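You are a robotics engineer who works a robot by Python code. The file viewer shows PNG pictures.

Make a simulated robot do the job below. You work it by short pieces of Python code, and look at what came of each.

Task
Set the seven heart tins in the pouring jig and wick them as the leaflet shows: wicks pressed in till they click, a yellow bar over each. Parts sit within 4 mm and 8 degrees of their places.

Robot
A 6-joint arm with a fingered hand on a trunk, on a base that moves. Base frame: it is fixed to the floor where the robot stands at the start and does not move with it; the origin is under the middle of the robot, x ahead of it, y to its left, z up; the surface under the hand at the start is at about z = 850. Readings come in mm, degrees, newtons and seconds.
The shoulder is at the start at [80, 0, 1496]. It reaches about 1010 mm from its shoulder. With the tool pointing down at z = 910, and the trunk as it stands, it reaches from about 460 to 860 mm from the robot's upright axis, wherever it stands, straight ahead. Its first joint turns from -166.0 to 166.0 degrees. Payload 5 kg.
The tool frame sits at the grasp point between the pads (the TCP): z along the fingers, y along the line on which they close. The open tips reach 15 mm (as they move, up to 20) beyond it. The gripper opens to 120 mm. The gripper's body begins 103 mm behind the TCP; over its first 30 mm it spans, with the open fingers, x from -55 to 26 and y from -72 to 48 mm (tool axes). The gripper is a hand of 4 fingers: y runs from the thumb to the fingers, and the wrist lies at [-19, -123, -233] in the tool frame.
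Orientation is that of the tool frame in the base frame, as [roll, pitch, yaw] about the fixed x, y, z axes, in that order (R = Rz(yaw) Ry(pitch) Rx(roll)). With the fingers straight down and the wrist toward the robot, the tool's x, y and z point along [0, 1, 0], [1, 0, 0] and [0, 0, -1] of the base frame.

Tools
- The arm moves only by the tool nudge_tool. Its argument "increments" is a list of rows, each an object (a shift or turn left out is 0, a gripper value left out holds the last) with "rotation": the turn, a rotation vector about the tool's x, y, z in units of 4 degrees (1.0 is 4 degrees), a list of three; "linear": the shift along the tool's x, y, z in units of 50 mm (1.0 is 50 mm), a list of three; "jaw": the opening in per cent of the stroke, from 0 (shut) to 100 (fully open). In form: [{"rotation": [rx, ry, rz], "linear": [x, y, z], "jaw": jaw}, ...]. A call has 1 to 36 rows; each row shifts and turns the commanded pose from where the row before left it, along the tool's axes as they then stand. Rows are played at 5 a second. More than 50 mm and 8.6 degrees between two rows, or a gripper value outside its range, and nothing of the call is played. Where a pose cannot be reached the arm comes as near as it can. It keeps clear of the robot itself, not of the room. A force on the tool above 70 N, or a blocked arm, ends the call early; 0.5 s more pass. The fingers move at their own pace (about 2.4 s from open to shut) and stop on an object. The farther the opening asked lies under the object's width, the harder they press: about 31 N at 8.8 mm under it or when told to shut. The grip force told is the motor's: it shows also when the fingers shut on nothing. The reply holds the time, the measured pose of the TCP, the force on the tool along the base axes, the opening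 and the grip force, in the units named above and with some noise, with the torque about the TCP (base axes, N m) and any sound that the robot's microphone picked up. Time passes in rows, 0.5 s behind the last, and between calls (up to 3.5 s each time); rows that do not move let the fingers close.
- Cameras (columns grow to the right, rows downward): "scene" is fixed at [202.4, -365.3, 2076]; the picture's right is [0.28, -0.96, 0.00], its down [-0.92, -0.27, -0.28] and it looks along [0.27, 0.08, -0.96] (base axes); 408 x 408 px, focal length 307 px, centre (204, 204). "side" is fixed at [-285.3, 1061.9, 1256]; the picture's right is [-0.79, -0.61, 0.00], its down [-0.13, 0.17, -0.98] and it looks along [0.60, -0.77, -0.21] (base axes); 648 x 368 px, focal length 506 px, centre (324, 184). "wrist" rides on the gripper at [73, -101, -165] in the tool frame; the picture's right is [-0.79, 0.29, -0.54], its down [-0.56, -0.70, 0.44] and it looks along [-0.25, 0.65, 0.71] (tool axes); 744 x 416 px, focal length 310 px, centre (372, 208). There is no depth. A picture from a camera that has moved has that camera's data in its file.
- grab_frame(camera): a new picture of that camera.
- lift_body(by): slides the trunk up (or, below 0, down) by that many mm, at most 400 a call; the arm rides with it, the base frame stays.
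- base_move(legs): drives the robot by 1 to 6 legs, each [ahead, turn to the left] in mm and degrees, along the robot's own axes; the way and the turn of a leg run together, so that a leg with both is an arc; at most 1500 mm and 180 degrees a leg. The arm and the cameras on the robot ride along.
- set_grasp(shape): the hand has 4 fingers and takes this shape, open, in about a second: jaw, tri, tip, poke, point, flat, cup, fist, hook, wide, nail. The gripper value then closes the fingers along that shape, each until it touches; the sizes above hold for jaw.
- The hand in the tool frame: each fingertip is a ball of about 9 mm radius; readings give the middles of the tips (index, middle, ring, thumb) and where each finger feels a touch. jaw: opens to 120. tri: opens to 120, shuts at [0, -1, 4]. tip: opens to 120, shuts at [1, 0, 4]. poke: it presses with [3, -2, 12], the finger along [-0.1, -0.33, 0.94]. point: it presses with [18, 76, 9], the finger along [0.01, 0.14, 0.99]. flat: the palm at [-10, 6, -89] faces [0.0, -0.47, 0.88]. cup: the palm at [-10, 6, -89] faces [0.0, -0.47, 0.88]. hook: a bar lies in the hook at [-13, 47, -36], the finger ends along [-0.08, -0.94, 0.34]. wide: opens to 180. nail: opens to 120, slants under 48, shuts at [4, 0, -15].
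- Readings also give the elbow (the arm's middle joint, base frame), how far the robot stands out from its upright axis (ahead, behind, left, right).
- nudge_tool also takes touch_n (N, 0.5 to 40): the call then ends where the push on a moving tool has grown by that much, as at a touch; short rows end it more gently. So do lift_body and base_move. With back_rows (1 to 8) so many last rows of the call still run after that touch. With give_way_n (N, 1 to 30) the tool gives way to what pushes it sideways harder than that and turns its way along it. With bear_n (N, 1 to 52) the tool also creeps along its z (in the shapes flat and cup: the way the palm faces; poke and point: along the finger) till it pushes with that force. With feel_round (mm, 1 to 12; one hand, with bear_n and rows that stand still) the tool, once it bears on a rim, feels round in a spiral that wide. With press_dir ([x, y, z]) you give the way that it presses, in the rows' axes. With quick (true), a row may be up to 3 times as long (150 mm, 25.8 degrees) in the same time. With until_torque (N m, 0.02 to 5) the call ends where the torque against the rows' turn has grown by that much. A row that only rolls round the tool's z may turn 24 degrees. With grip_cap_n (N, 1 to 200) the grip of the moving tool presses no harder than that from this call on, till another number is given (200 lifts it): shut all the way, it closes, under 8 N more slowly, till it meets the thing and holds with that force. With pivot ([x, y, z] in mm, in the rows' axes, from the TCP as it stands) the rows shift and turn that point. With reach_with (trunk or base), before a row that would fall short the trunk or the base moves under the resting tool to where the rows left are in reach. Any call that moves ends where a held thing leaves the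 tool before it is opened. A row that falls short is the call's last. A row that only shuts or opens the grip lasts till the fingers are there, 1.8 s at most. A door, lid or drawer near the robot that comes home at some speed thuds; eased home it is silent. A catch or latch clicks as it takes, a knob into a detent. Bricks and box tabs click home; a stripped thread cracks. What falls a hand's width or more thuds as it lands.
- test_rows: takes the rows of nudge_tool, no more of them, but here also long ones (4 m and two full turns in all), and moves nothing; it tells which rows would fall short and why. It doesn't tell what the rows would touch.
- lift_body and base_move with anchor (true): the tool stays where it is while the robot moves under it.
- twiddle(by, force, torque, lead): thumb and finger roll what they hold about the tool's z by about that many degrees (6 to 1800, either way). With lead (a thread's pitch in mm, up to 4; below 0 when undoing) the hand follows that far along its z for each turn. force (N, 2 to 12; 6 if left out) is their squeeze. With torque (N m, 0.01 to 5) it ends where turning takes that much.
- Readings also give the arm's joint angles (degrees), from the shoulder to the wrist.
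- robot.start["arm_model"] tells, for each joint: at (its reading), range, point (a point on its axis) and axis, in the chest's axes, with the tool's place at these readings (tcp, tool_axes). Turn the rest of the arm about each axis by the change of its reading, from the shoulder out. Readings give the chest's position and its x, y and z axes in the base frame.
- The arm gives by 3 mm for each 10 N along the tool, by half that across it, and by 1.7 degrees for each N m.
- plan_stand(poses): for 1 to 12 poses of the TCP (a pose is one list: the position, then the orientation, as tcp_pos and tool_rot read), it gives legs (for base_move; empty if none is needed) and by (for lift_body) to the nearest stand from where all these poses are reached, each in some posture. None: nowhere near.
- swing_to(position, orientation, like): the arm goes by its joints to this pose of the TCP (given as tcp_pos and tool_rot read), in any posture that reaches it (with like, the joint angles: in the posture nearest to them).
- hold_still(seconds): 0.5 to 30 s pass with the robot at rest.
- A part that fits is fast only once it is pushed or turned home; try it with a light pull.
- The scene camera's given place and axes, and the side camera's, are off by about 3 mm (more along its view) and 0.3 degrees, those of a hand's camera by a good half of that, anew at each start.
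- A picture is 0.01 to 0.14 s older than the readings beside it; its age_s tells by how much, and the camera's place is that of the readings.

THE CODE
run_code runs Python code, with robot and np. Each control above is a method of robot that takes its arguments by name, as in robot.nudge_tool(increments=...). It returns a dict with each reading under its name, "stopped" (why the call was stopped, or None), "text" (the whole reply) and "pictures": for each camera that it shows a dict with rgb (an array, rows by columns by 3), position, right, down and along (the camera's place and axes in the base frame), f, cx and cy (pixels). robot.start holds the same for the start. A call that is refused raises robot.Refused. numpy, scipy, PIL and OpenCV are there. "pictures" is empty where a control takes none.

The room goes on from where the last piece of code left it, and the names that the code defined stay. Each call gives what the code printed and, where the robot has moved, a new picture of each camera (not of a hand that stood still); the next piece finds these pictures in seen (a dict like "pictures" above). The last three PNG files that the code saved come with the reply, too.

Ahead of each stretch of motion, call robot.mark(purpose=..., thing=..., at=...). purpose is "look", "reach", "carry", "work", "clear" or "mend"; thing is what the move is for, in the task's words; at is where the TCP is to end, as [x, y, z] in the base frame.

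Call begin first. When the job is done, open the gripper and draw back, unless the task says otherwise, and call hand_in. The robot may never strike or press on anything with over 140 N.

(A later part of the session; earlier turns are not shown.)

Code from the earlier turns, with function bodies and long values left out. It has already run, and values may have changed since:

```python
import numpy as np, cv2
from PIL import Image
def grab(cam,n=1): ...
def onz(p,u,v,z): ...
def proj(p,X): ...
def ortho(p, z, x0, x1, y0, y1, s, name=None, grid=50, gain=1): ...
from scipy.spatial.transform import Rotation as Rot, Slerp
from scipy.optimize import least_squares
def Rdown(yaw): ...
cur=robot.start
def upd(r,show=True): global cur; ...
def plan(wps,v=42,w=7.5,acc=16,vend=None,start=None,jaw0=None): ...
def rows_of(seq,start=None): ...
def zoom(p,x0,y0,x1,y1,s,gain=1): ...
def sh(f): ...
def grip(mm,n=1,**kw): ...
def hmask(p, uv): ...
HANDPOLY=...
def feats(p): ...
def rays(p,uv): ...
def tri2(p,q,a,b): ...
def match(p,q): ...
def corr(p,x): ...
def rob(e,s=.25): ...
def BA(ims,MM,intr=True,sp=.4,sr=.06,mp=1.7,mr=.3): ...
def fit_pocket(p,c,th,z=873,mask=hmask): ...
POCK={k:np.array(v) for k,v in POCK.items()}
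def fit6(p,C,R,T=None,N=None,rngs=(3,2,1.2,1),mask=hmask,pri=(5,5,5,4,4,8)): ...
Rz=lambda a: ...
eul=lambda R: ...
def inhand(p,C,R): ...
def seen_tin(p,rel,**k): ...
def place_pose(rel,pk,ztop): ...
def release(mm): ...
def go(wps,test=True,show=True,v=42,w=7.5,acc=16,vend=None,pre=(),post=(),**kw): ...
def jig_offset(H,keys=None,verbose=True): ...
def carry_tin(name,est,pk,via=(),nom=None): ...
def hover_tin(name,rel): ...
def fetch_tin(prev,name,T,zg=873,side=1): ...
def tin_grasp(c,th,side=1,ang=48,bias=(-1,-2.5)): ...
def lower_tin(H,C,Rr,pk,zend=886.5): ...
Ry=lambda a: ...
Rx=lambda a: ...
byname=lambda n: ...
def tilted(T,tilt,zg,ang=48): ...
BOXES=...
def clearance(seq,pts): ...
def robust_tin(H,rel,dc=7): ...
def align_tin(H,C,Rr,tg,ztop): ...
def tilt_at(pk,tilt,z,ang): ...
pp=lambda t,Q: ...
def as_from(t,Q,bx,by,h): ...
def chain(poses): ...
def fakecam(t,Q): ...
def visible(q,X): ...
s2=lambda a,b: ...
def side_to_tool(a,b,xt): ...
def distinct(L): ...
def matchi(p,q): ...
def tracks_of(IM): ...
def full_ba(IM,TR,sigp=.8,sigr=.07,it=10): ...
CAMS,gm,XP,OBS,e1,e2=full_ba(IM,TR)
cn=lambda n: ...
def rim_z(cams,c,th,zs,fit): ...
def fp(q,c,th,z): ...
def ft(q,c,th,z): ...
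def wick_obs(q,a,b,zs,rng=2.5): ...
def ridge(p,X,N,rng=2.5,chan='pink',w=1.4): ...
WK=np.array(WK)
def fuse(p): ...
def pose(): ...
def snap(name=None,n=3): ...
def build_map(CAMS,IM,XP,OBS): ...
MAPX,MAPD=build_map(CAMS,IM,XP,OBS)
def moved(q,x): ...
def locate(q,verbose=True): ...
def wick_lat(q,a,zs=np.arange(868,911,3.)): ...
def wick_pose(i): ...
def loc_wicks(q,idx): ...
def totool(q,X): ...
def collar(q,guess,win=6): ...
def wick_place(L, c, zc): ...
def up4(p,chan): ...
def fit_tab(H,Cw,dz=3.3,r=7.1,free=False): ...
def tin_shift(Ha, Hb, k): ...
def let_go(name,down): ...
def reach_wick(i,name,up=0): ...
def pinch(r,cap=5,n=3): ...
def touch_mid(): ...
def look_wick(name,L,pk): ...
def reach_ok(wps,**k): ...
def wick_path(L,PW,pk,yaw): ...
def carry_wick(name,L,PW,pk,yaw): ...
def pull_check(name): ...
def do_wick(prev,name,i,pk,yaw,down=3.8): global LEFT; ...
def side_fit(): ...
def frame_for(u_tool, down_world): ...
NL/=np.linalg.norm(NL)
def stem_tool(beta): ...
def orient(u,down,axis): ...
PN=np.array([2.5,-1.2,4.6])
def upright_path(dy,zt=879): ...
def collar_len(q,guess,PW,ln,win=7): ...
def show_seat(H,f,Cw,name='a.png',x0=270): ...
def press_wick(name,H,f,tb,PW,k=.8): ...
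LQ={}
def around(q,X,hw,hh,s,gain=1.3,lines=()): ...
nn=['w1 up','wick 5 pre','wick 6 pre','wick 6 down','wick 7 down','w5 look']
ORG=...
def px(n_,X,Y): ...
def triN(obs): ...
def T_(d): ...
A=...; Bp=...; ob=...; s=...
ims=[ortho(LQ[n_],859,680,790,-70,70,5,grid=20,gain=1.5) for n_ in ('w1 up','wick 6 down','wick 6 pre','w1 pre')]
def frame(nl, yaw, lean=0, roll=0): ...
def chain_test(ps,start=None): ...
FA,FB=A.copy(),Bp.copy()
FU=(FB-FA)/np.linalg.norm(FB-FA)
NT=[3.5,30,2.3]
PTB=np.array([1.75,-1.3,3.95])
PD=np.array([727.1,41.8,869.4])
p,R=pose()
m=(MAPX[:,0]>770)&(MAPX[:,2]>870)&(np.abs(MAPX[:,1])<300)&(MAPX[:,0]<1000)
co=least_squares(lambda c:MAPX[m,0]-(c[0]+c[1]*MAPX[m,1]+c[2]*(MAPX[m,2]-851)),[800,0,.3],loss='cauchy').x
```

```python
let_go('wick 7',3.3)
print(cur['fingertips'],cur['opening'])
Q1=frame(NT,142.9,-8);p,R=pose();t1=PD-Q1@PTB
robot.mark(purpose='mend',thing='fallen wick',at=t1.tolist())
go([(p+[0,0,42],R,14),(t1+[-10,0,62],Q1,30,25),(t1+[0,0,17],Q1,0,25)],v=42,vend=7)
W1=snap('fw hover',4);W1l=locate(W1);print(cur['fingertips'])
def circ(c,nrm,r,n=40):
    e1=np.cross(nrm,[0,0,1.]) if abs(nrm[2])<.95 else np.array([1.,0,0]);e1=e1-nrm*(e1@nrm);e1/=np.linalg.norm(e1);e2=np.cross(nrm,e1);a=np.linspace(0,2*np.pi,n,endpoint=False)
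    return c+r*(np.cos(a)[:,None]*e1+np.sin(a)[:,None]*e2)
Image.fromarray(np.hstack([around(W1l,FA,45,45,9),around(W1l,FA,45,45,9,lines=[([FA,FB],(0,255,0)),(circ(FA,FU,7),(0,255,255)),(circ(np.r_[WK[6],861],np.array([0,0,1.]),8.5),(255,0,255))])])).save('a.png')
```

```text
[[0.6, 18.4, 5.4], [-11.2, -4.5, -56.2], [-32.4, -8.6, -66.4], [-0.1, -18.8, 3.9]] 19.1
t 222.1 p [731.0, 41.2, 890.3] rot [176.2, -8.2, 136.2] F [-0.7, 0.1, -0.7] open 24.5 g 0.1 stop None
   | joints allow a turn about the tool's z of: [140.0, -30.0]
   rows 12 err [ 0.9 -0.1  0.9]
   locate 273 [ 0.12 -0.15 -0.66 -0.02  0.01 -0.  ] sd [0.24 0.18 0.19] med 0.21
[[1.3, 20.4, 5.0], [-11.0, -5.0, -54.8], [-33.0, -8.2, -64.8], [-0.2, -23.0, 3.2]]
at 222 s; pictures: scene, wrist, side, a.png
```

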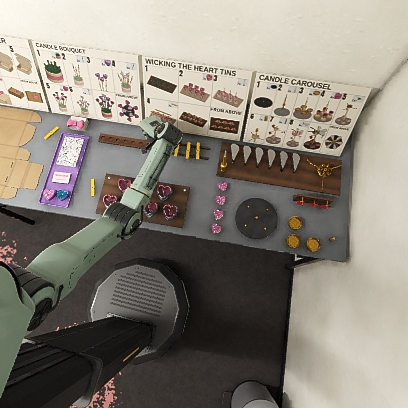

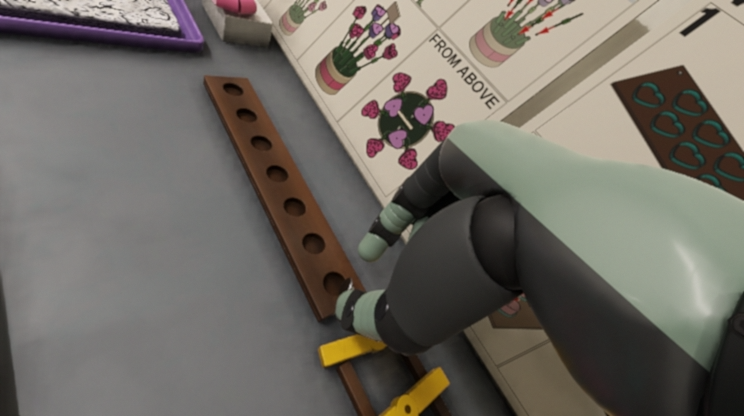

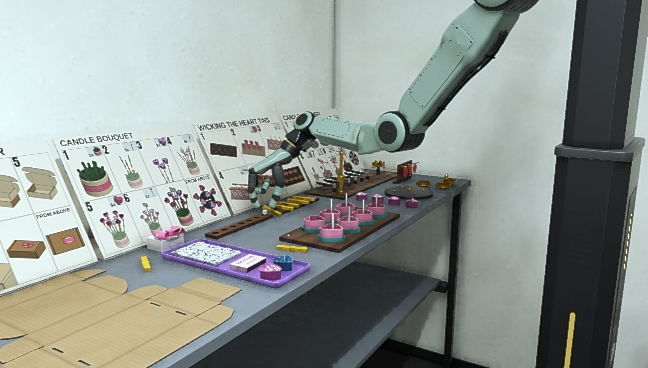

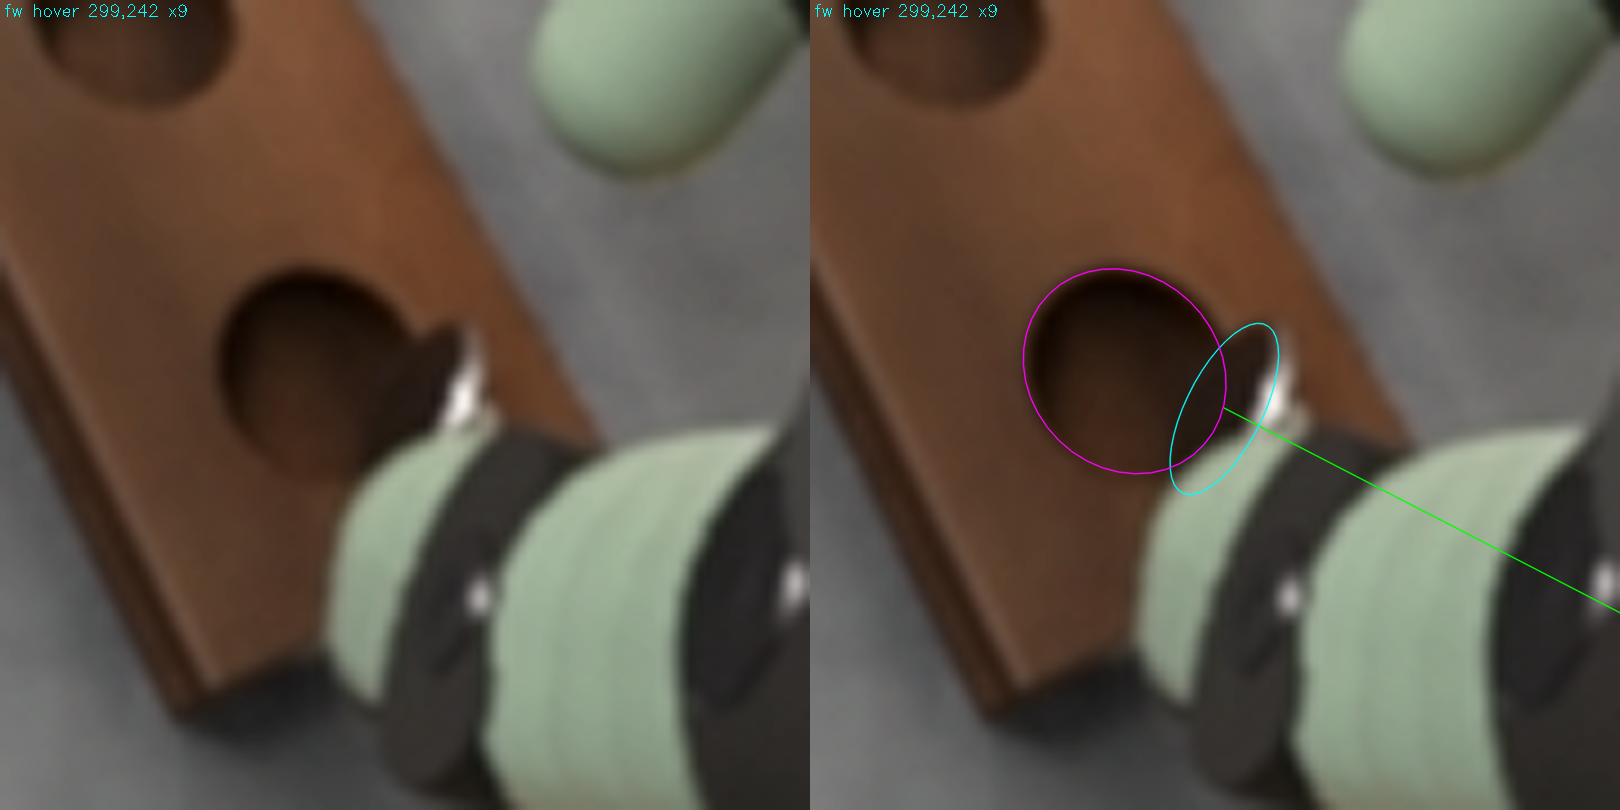

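```python
NT=[1.4,31.3,1.9];PTB=np.array([.6,-1.2,4.2]);Q1=frame(NT,142.9,-8)
def go_from(st,wps,v=42,w=7.5,acc=16,vend=None,pre=(),post=(),show=True,**kw):
    rows=list(pre)+rows_of(plan(wps,v,w,acc,vend,start=st),start=st)+list(post)
    t=robot.test_rows(increments=rows)
    if 'every row is in reach' not in t['text']: print('TEST:',t['text']);raise RuntimeError('not in reach')
    r=upd(robot.nudge_tool(increments=rows,**kw),show)
    if show: print('   rows',len(rows))
    return r
PD=np.array([727.0,41.9,868.6]);t1=PD-Q1@PTB
robot.mark(purpose='mend',thing='fallen wick',at=t1.tolist())
go_from(W1l['tcp'],[(t1+[0,0,9],Q1,4),(t1,Q1,0)],v=4.5,w=2,acc=4,vend=1,touch_n=1.5)
W2=snap('fw pre',4);W2l=locate(W2);print(cur['fingertips'])
t_,R_=W2l['tcp'];print('balls',[(t_+R_@np.array(cur['fingertips'][k])).round(1) for k in (0,3)],'tab in tool',totool(W2l,FA+FU).round(1))
Image.fromarray(np.hstack([around(W2l,FA,45,45,9),around(W2l,FA,45,45,9,lines=[([FA,FB],(0,255,0)),(circ(FA,FU,7),(0,255,255)),(circ(np.r_[WK[6],861],np.array([0,0,1.]),8.5),(255,0,255))])])).save('a.png')
```

```text
t 224.4 p [726.8, 42.8, 874.4] rot [177.1, -8.2, 140.1] F [-0.4, -0.3, 0.5] open 25.9 g 0.1 stop stopped in row 7: the force on the tool changed by as much as was asked; the commanded pose now lies on the row's line, as far along as the tool got
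   | touch: [[-0.6, 23.2, 14.9], -, -, -]
   | joints allow a turn about the tool's z of: [140.0, -20.0]
   | stopped in row 7: the force on the tool changed by as much as was asked; the commanded pose now lies on the row's line, as far along as the tool got
   rows 7
   locate 170 [ 0.15 -0.18 -0.28  0.02  0.02 -0.01] sd [0.26 0.21 0.21] med 0.2
[[1.3, 20.4, 5.0], [-11.0, -5.0, -54.8], [-33.0, -8.2, -64.8], [-0.2, -23.0, 3.2]]
balls [array([739.5,  59.7, 870.2]), array([712.7,  25.5, 869.5])] tab in tool [-0.6 -1.4  7.3]
at 224 s; pictures: scene, wrist, side, a.png
```

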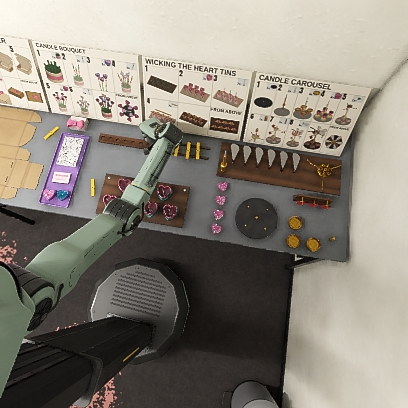

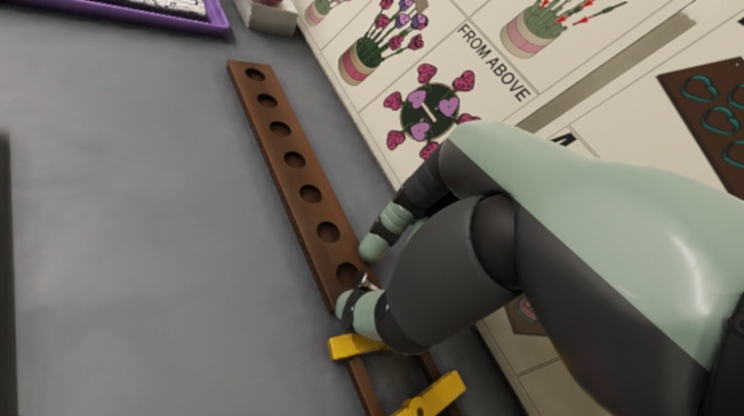

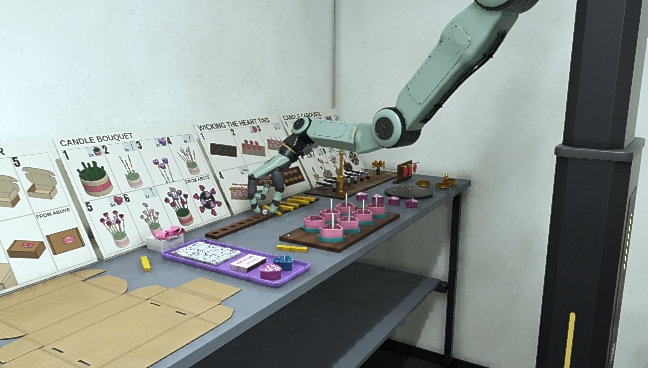

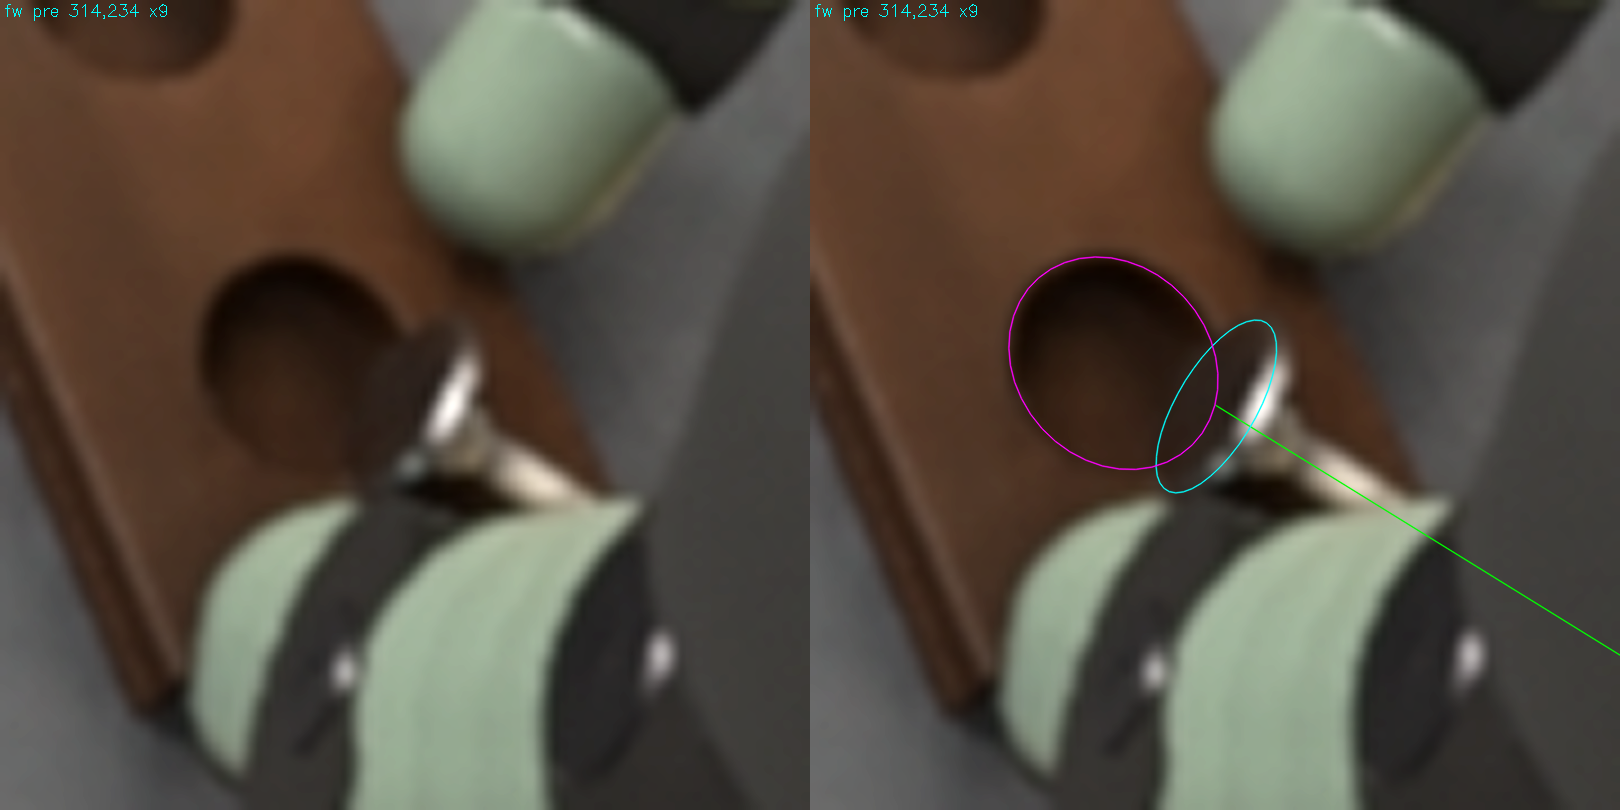

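```python
t_,R_=W2l['tcp'];d=R_.T@np.array([1.6*.798,-1.6*.603,0.15])
upd(robot.nudge_tool(increments=[{'linear':(d/50).tolist()},{'jaw':0}]+[{}]*3,grip_cap_n=4));print(cur['fingertips'])
W3=snap('fw grip',4);W3l=locate(W3)
t_,R_=W3l['tcp'];print('balls',[(t_+R_@np.array(cur['fingertips'][k])).round(1) for k in (0,3)],'tab in tool',totool(W3l,FA+FU).round(1))
Image.fromarray(np.hstack([around(W3l,FA,45,45,9),around(W3l,FA,45,45,9,lines=[([FA,FB],(0,255,0)),(circ(FA,FU,7),(0,255,255)),(circ(np.r_[WK[6],861],np.array([0,0,1.]),8.5),(255,0,255))])])).save('a.png')
```

```text
t 225.8 p [729.1, 41.7, 872.7] rot [177.2, -8.2, 140.1] F [-0.4, -1.7, -0.2] open 18.1 g 3.1 stop None
   | mean force: [-0.19, -0.72, 0.43]
   | touch: [-, -, -, [3.0, -20.0, 15.0]]
   | joints allow a turn about the tool's z of: [140.0, -20.0]
[[1.4, 14.8, 3.8], [-11.3, -3.9, -61.7], [-32.4, -8.7, -71.0], [-1.2, -17.2, 2.7]]
   locate 181 [-0.19  0.1   0.25 -0.04 -0.03  0.01] sd [0.25 0.21 0.21] med 0.2
balls [array([737.5,  54.1, 870.4]), array([718.9,  27.9, 869.6])] tab in tool [ 1.5 -1.5  7. ]
at 226 s; pictures: scene, wrist, side, a.png
```

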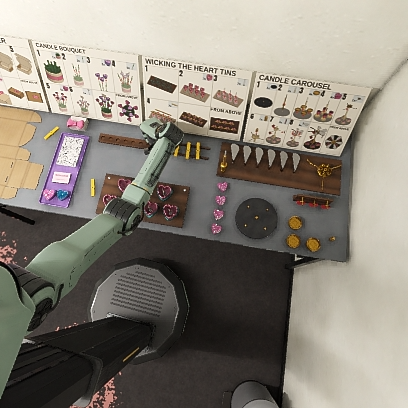

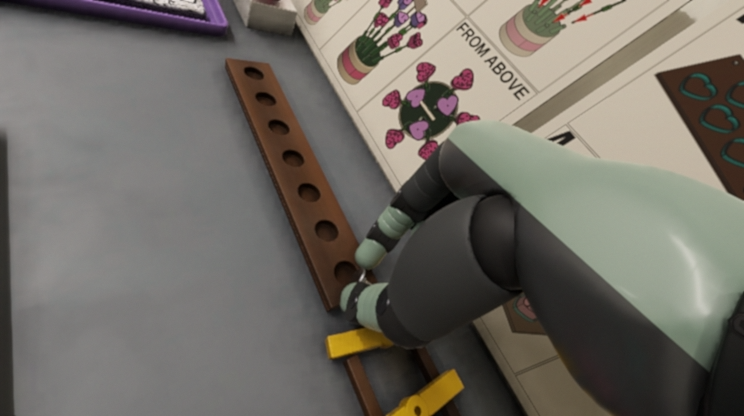

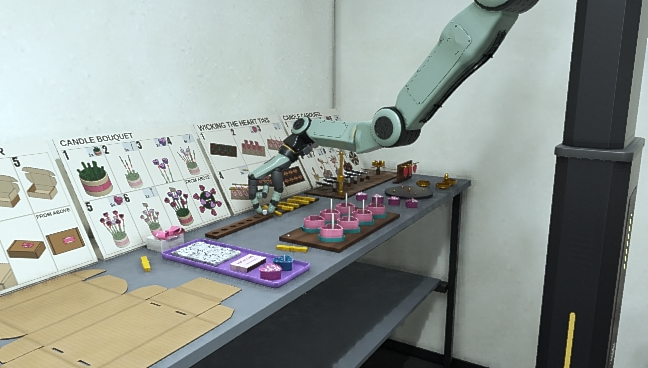

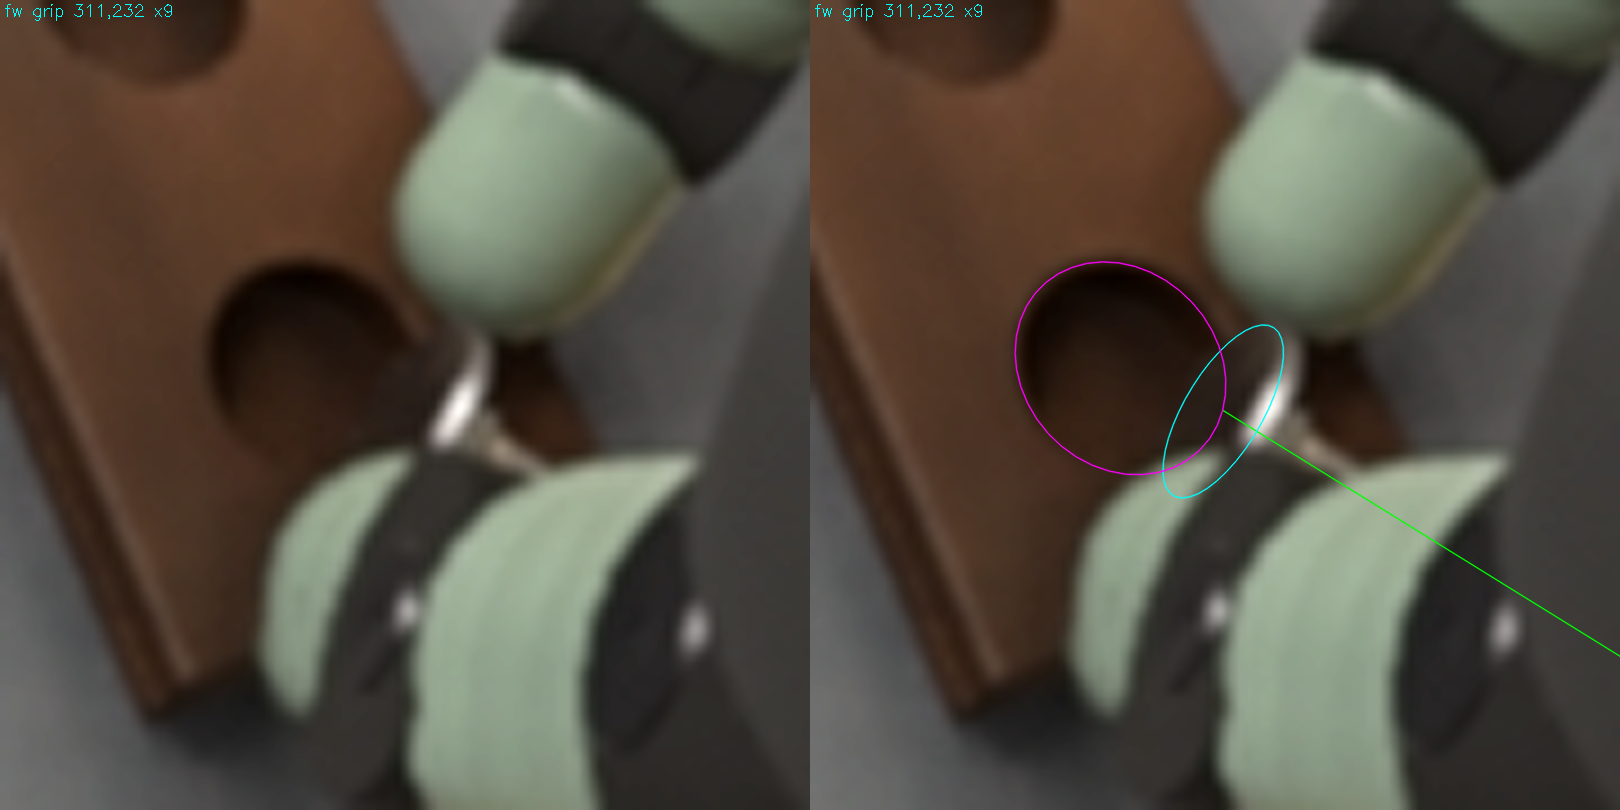

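```python
d=R_.T@np.array([-.4*.798,.4*.603,0.7])
upd(robot.nudge_tool(increments=[{'linear':(d/50).tolist()}]+[{}]*3,grip_cap_n=4));print(cur['fingertips'])
W3=snap('fw grip2',4);W3l=locate(W3)
t_,R_=W3l['tcp'];print('balls',[(t_+R_@np.array(cur['fingertips'][k])).round(1) for k in (0,3)],'tab in tool',totool(W3l,FA+FU).round(1))
Image.fromarray(np.hstack([around(W3l,FA,45,45,9),around(W3l,FA,45,45,9,lines=[([FA,FB],(0,255,0)),(circ(FA,FU,7),(0,255,255)),(circ(np.r_[WK[6],861],np.array([0,0,1.]),8.5),(255,0,255))])])).save('a.png')
```

```text
t 226.7 p [730.1, 41.8, 875.1] rot [177.2, -8.2, 140.1] F [0.4, -2.1, 1.4] open 18.4 g 3.4 stop stopped in row 3: the held thing left the tool; the commanded pose is now the measured one
   | mean force: [0.94, -2.36, -0.11]
   | touch: [-, -, -, [3.2, -20.7, 15.4]]
   | joints allow a turn about the tool's z of: [140.0, -20.0]
   | stopped in row 3: the held thing left the tool; the commanded pose is now the measured one
[[1.4, 14.8, 3.8], [-11.6, -4.1, -63.1], [-33.3, -7.2, -71.9], [-1.2, -17.2, 2.7]]
   locate 189 [-0.2  -0.53  0.19  0.05  0.02 -0.02] sd [0.25 0.21 0.2 ] med 0.21
balls [array([737.6,  54.1, 872. ]), array([718.9,  28. , 871.1])] tab in tool [ 1.3 -1.6  8.5]
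at 227 s; pictures: scene, wrist, side, a.png
```

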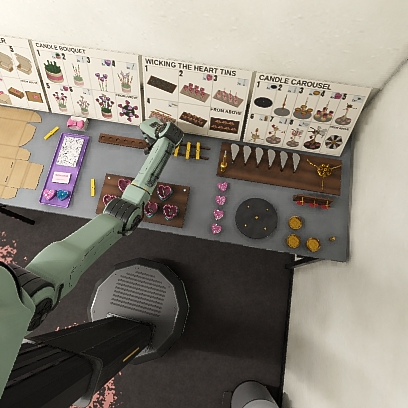

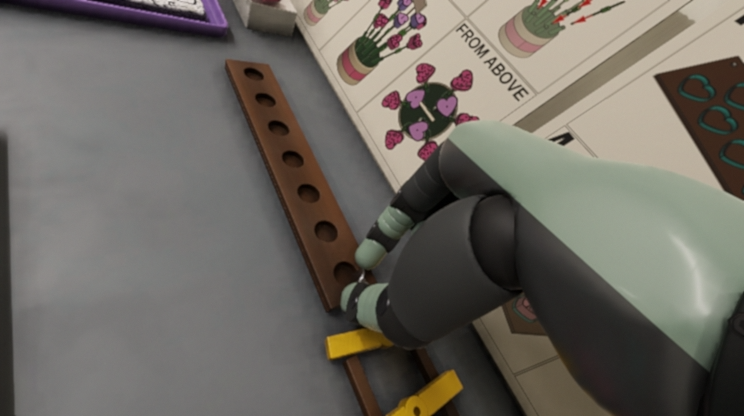

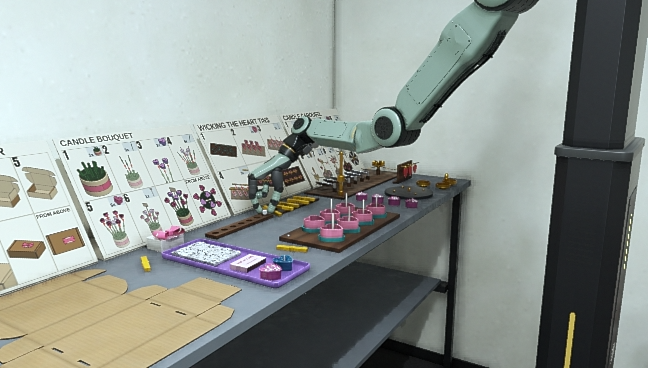

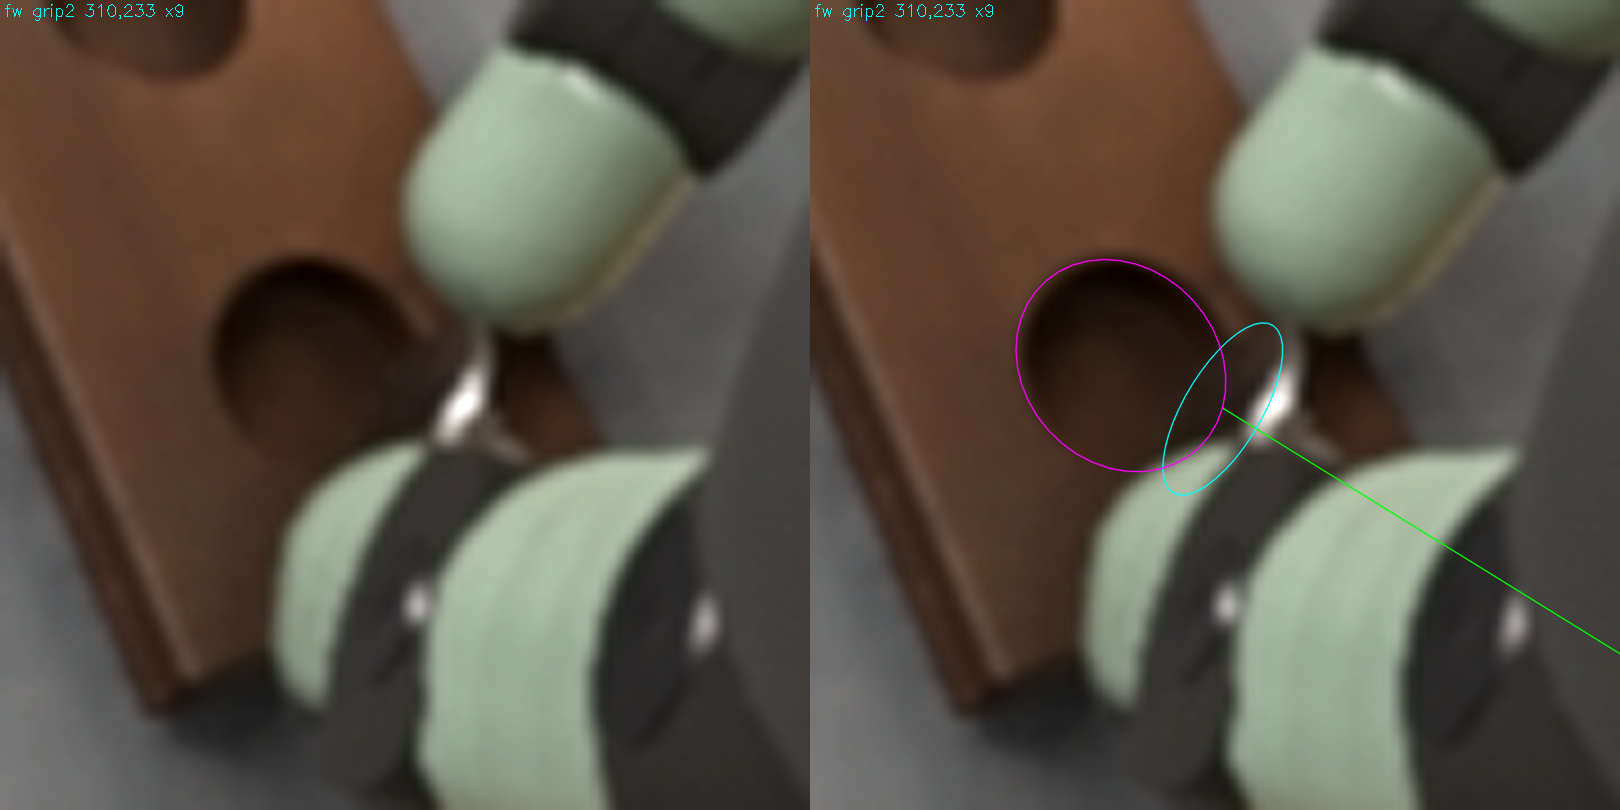

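```python
NT=[1.8,32,1.5];PTB=np.array([.4,-1.2,3.8]);Q1=frame(NT,142.9,12)
Q2=frame(NT,18,12);d2=np.array([np.cos(np.radians(18)),np.sin(np.radians(18)),0]);P2=np.r_[WK[5],870.5]+3*d2
print(chain_test([(PD-Q1@PTB,Q1),(PD+[0,20,15]-frame(NT,80,12)@PTB,frame(NT,80,12)),(P2-Q2@PTB,Q2)]))
PD=np.array([727.1,41.7,869.4]);t1=PD-Q1@PTB
robot.mark(purpose='mend',thing='fallen wick',at=t1.tolist())
go_from(W3l['tcp'],[(PD+[0,0,3]-Q1@PTB,Q1,1,23),(t1,Q1,0,23)],v=4,w=5,acc=4,vend=.8,touch_n=1.5,pre=[{'jaw':23/1.2}])
W2=snap('fw pre2',4);W2l=locate(W2);print(cur['fingertips'])
t_,R_=W2l['tcp'];bl=[(t_+R_@np.array(cur['fingertips'][k])).round(1) for k in (0,3)];mid_=t_+R_@PTB;print('balls',bl,'mid',mid_.round(1),'s',((mid_-FA)@FU).round(1))
Image.fromarray(np.hstack([around(W2l,FA,45,45,9),around(W2l,FA,45,45,9,lines=[([FA,FB],(0,255,0)),(circ(FA,FU,7),(0,255,255)),(circ(np.r_[WK[6],861],np.array([0,0,1.]),8.5),(255,0,255))])])).save('a.png')
```

```text
every row is in reach
fingertips at the last pose, as now bent (base frame): [[726.0, 70.0, 871.0], [722.0, 91.0, 938.0], [702.0, 89.0, 951.0], [716.0, 99.0, 870.0]]
t 229.8 p [727.3, 42.6, 873.1] rot [176.8, 11.8, 139.7] F [-0.2, 0.3, 1.6] open 23.0 g 0.1 stop None
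   | touch: [-, -, -, [4.4, -19.4, 11.3]]
   | joints allow a turn about the tool's z of: [160.0, -70.0]
   rows 9
   locate 266 [ 0.25  0.36  0.53  0.01 -0.02  0.  ] sd [0.23 0.22 0.22] med 0.15
[[1.1, 19.8, 5.4], [-11.8, -4.4, -55.5], [-33.0, -9.0, -66.5], [0.1, -23.1, 4.0]]
balls [array([740.6,  58.5, 869.1]), array([713.8,  25. , 868.4])] mid [727.5  42.  869.7] s 1.1
at 230 s; pictures: scene, wrist, side, a.png
```

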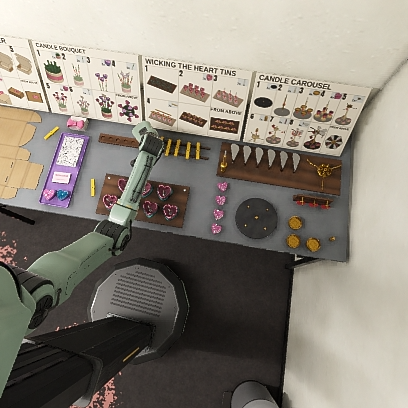

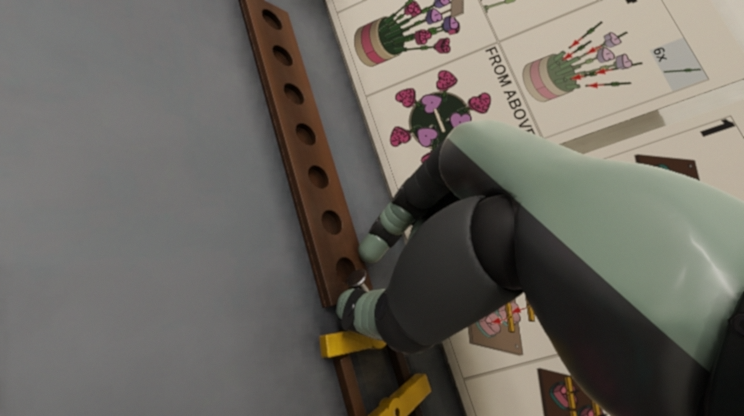

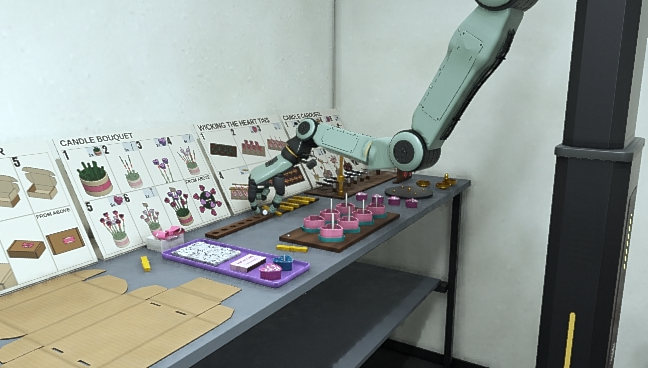

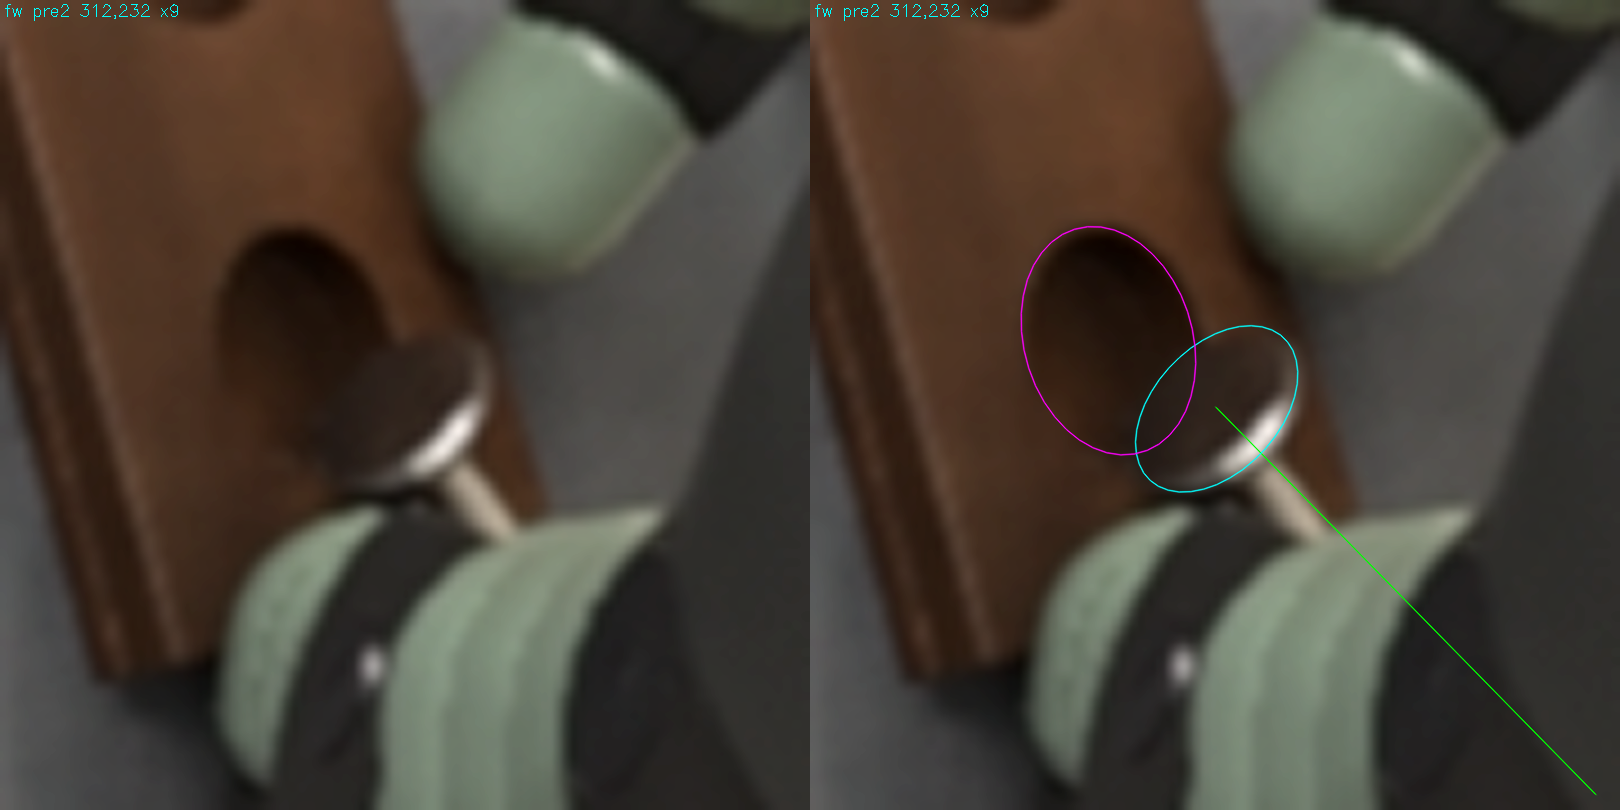

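```python
t_,R_=W2l['tcp'];d=R_.T@np.array([-.3,-.3,0.8])
upd(robot.nudge_tool(increments=[{'linear':(d/50).tolist()},{'jaw':0}]+[{}]*4,grip_cap_n=4));print(cur['fingertips'])
W3=snap('fw grip3',4);W3l=locate(W3)
t_,R_=W3l['tcp'];print('balls',[(t_+R_@np.array(cur['fingertips'][k])).round(1) for k in (0,3)],'tab in tool',totool(W3l,FA+FU).round(1))
Image.fromarray(np.hstack([around(W3l,FA,45,45,9),around(W3l,FA,45,45,9,lines=[([FA,FB],(0,255,0)),(circ(FA,FU,7),(0,255,255)),(circ(np.r_[WK[6],861],np.array([0,0,1.]),8.5),(255,0,255))])])).save('a.png')
```

```text
t 231.4 p [727.8, 41.9, 872.6] rot [176.8, 11.8, 139.6] F [2.1, -0.3, 1.1] open 13.7 g 4.2 stop None
   | mean force: [1.42, -0.61, 1.31]
   | touch: [[5.2, 21.8, 16.0], -, -, [1.9, -16.6, 14.7]]
   | joints allow a turn about the tool's z of: [160.0, -70.0]
[[1.3, 19.8, 5.0], [-11.2, -4.3, -58.9], [-33.3, -7.8, -70.1], [-0.7, -12.8, 2.8]]
   locate 270 [ 0.13 -0.33  0.7   0.03 -0.01 -0.02] sd [0.23 0.22 0.22] med 0.15
balls [array([741. ,  58. , 869.9]), array([721.2,  32. , 870.6])] tab in tool [ 2.6 -1.7  6.9]
at 231 s; pictures: scene, wrist, side, a.png
```

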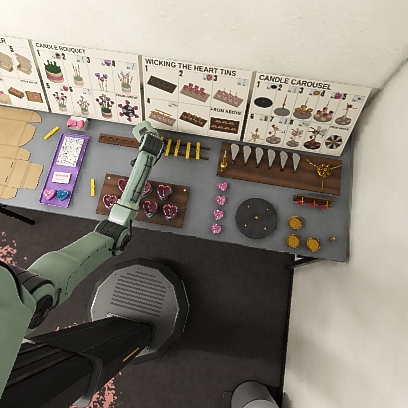

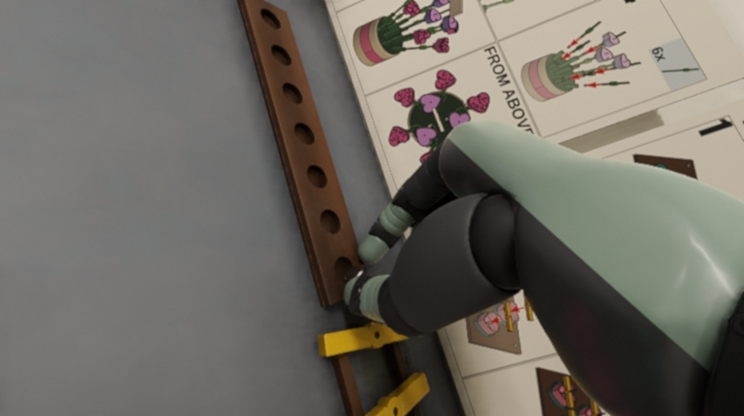

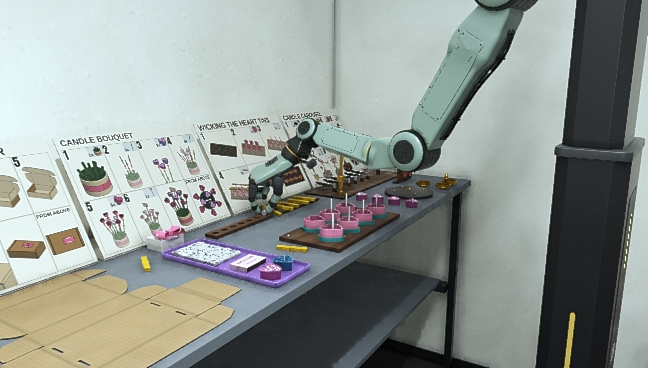

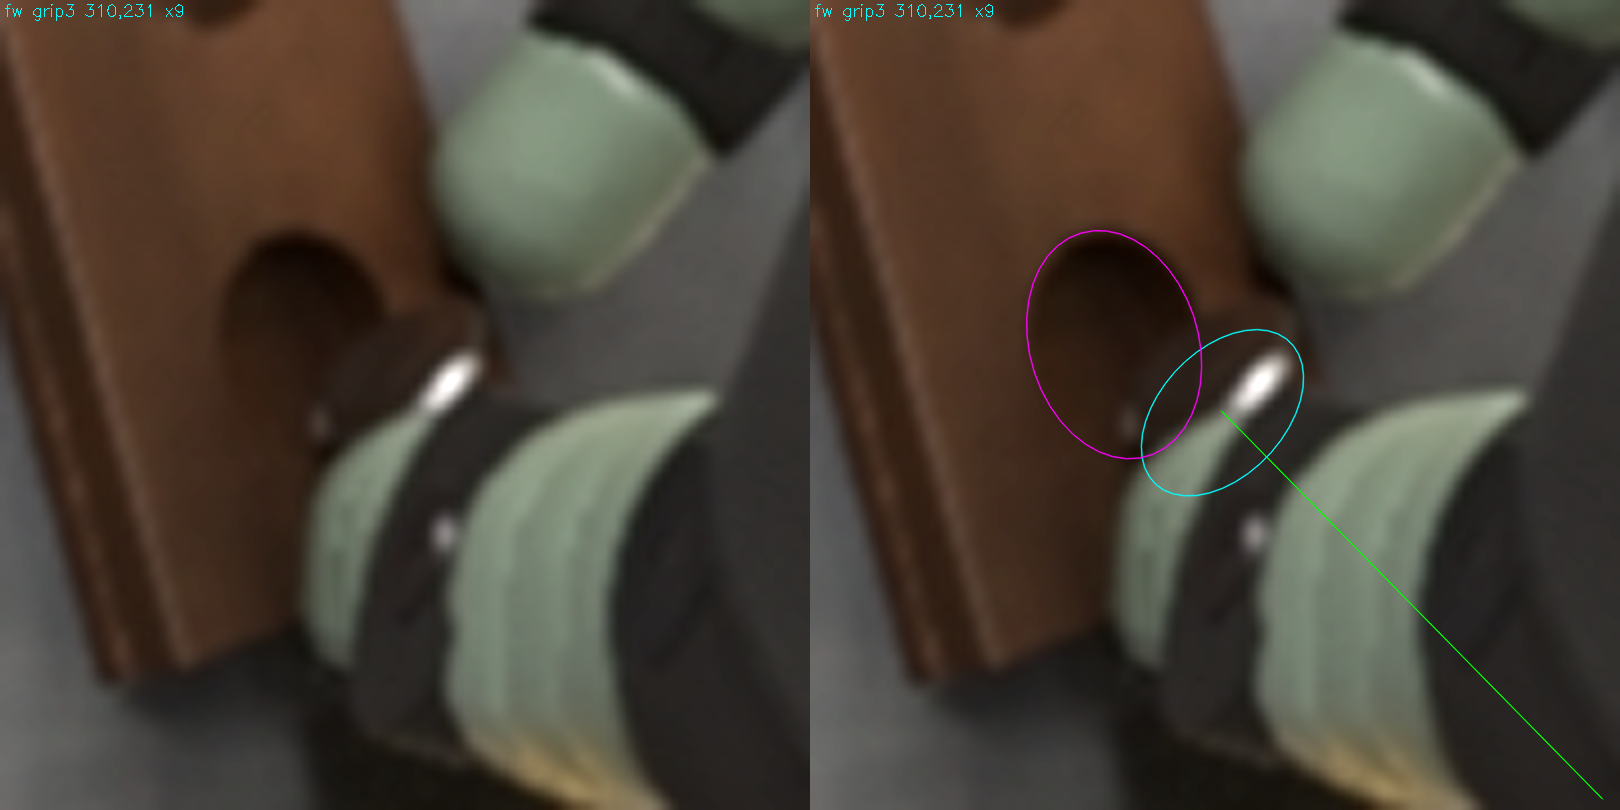

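```python
for z in (866,867,868):
    a=onz(W3l,310+402/9,231+378/9,z);b=onz(W3l,310+412/9,231+411/9,z);print(z,np.round(a,1),np.round(b,1))
Sx=grab('scene',4);Dx=grab('side',4)
Image.fromarray(np.hstack([zoom(W3l,325,245,395,315,12,2.2),zoom(W2l,325,245,395,315,12,2.2)])).save('a.png')
Image.fromarray(zoom(Dx,235,180,305,230,16,1.2)).save('b.png')
for ln in (25,32,40):
    Q1=frame(NT,142.9,ln);Q2=frame(NT,18,ln);Qm=frame(NT,80,ln);Q2b=frame(NT,18,ln-12)
    print(ln,chain_test([(PD-Q1@PTB,Q1),(PD+[0,20,15]-Qm@PTB,Qm),(P2-Q2@PTB,Q2)]).split('\n')[0])
```

```text
866 [726.3  45.4 866. ] [726.6  42.9 866. ]
867 [725.3  45.3 867. ] [725.6  42.8 867. ]
868 [724.3  45.1 868. ] [724.6  42.7 868. ]
25 would fall short: row 3 (row 3: the arm is stretched; short by 9.0 mm and 21.0 degrees; the last pose is in reach with the trunk moved by -150.0 mm; with reach_with the robot looks for a place from which the rows are in reach)
32 would fall short: row 3 (row 3: the arm is stretched; short by 13.0 mm and 31.0 degrees; the last pose is in reach with the trunk moved by -300.0 mm; with reach_with the robot looks for a place from which the rows are in reach)
40 would fall short: row 3 (row 3: the arm is stretched; short by 17.0 mm and 42.0 degrees; no clear posture reaches the last pose from here; with reach_with the robot looks for a place from which the rows are in reach)
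at 231 s; pictures: scene, wrist, side, a.png, b.png
```

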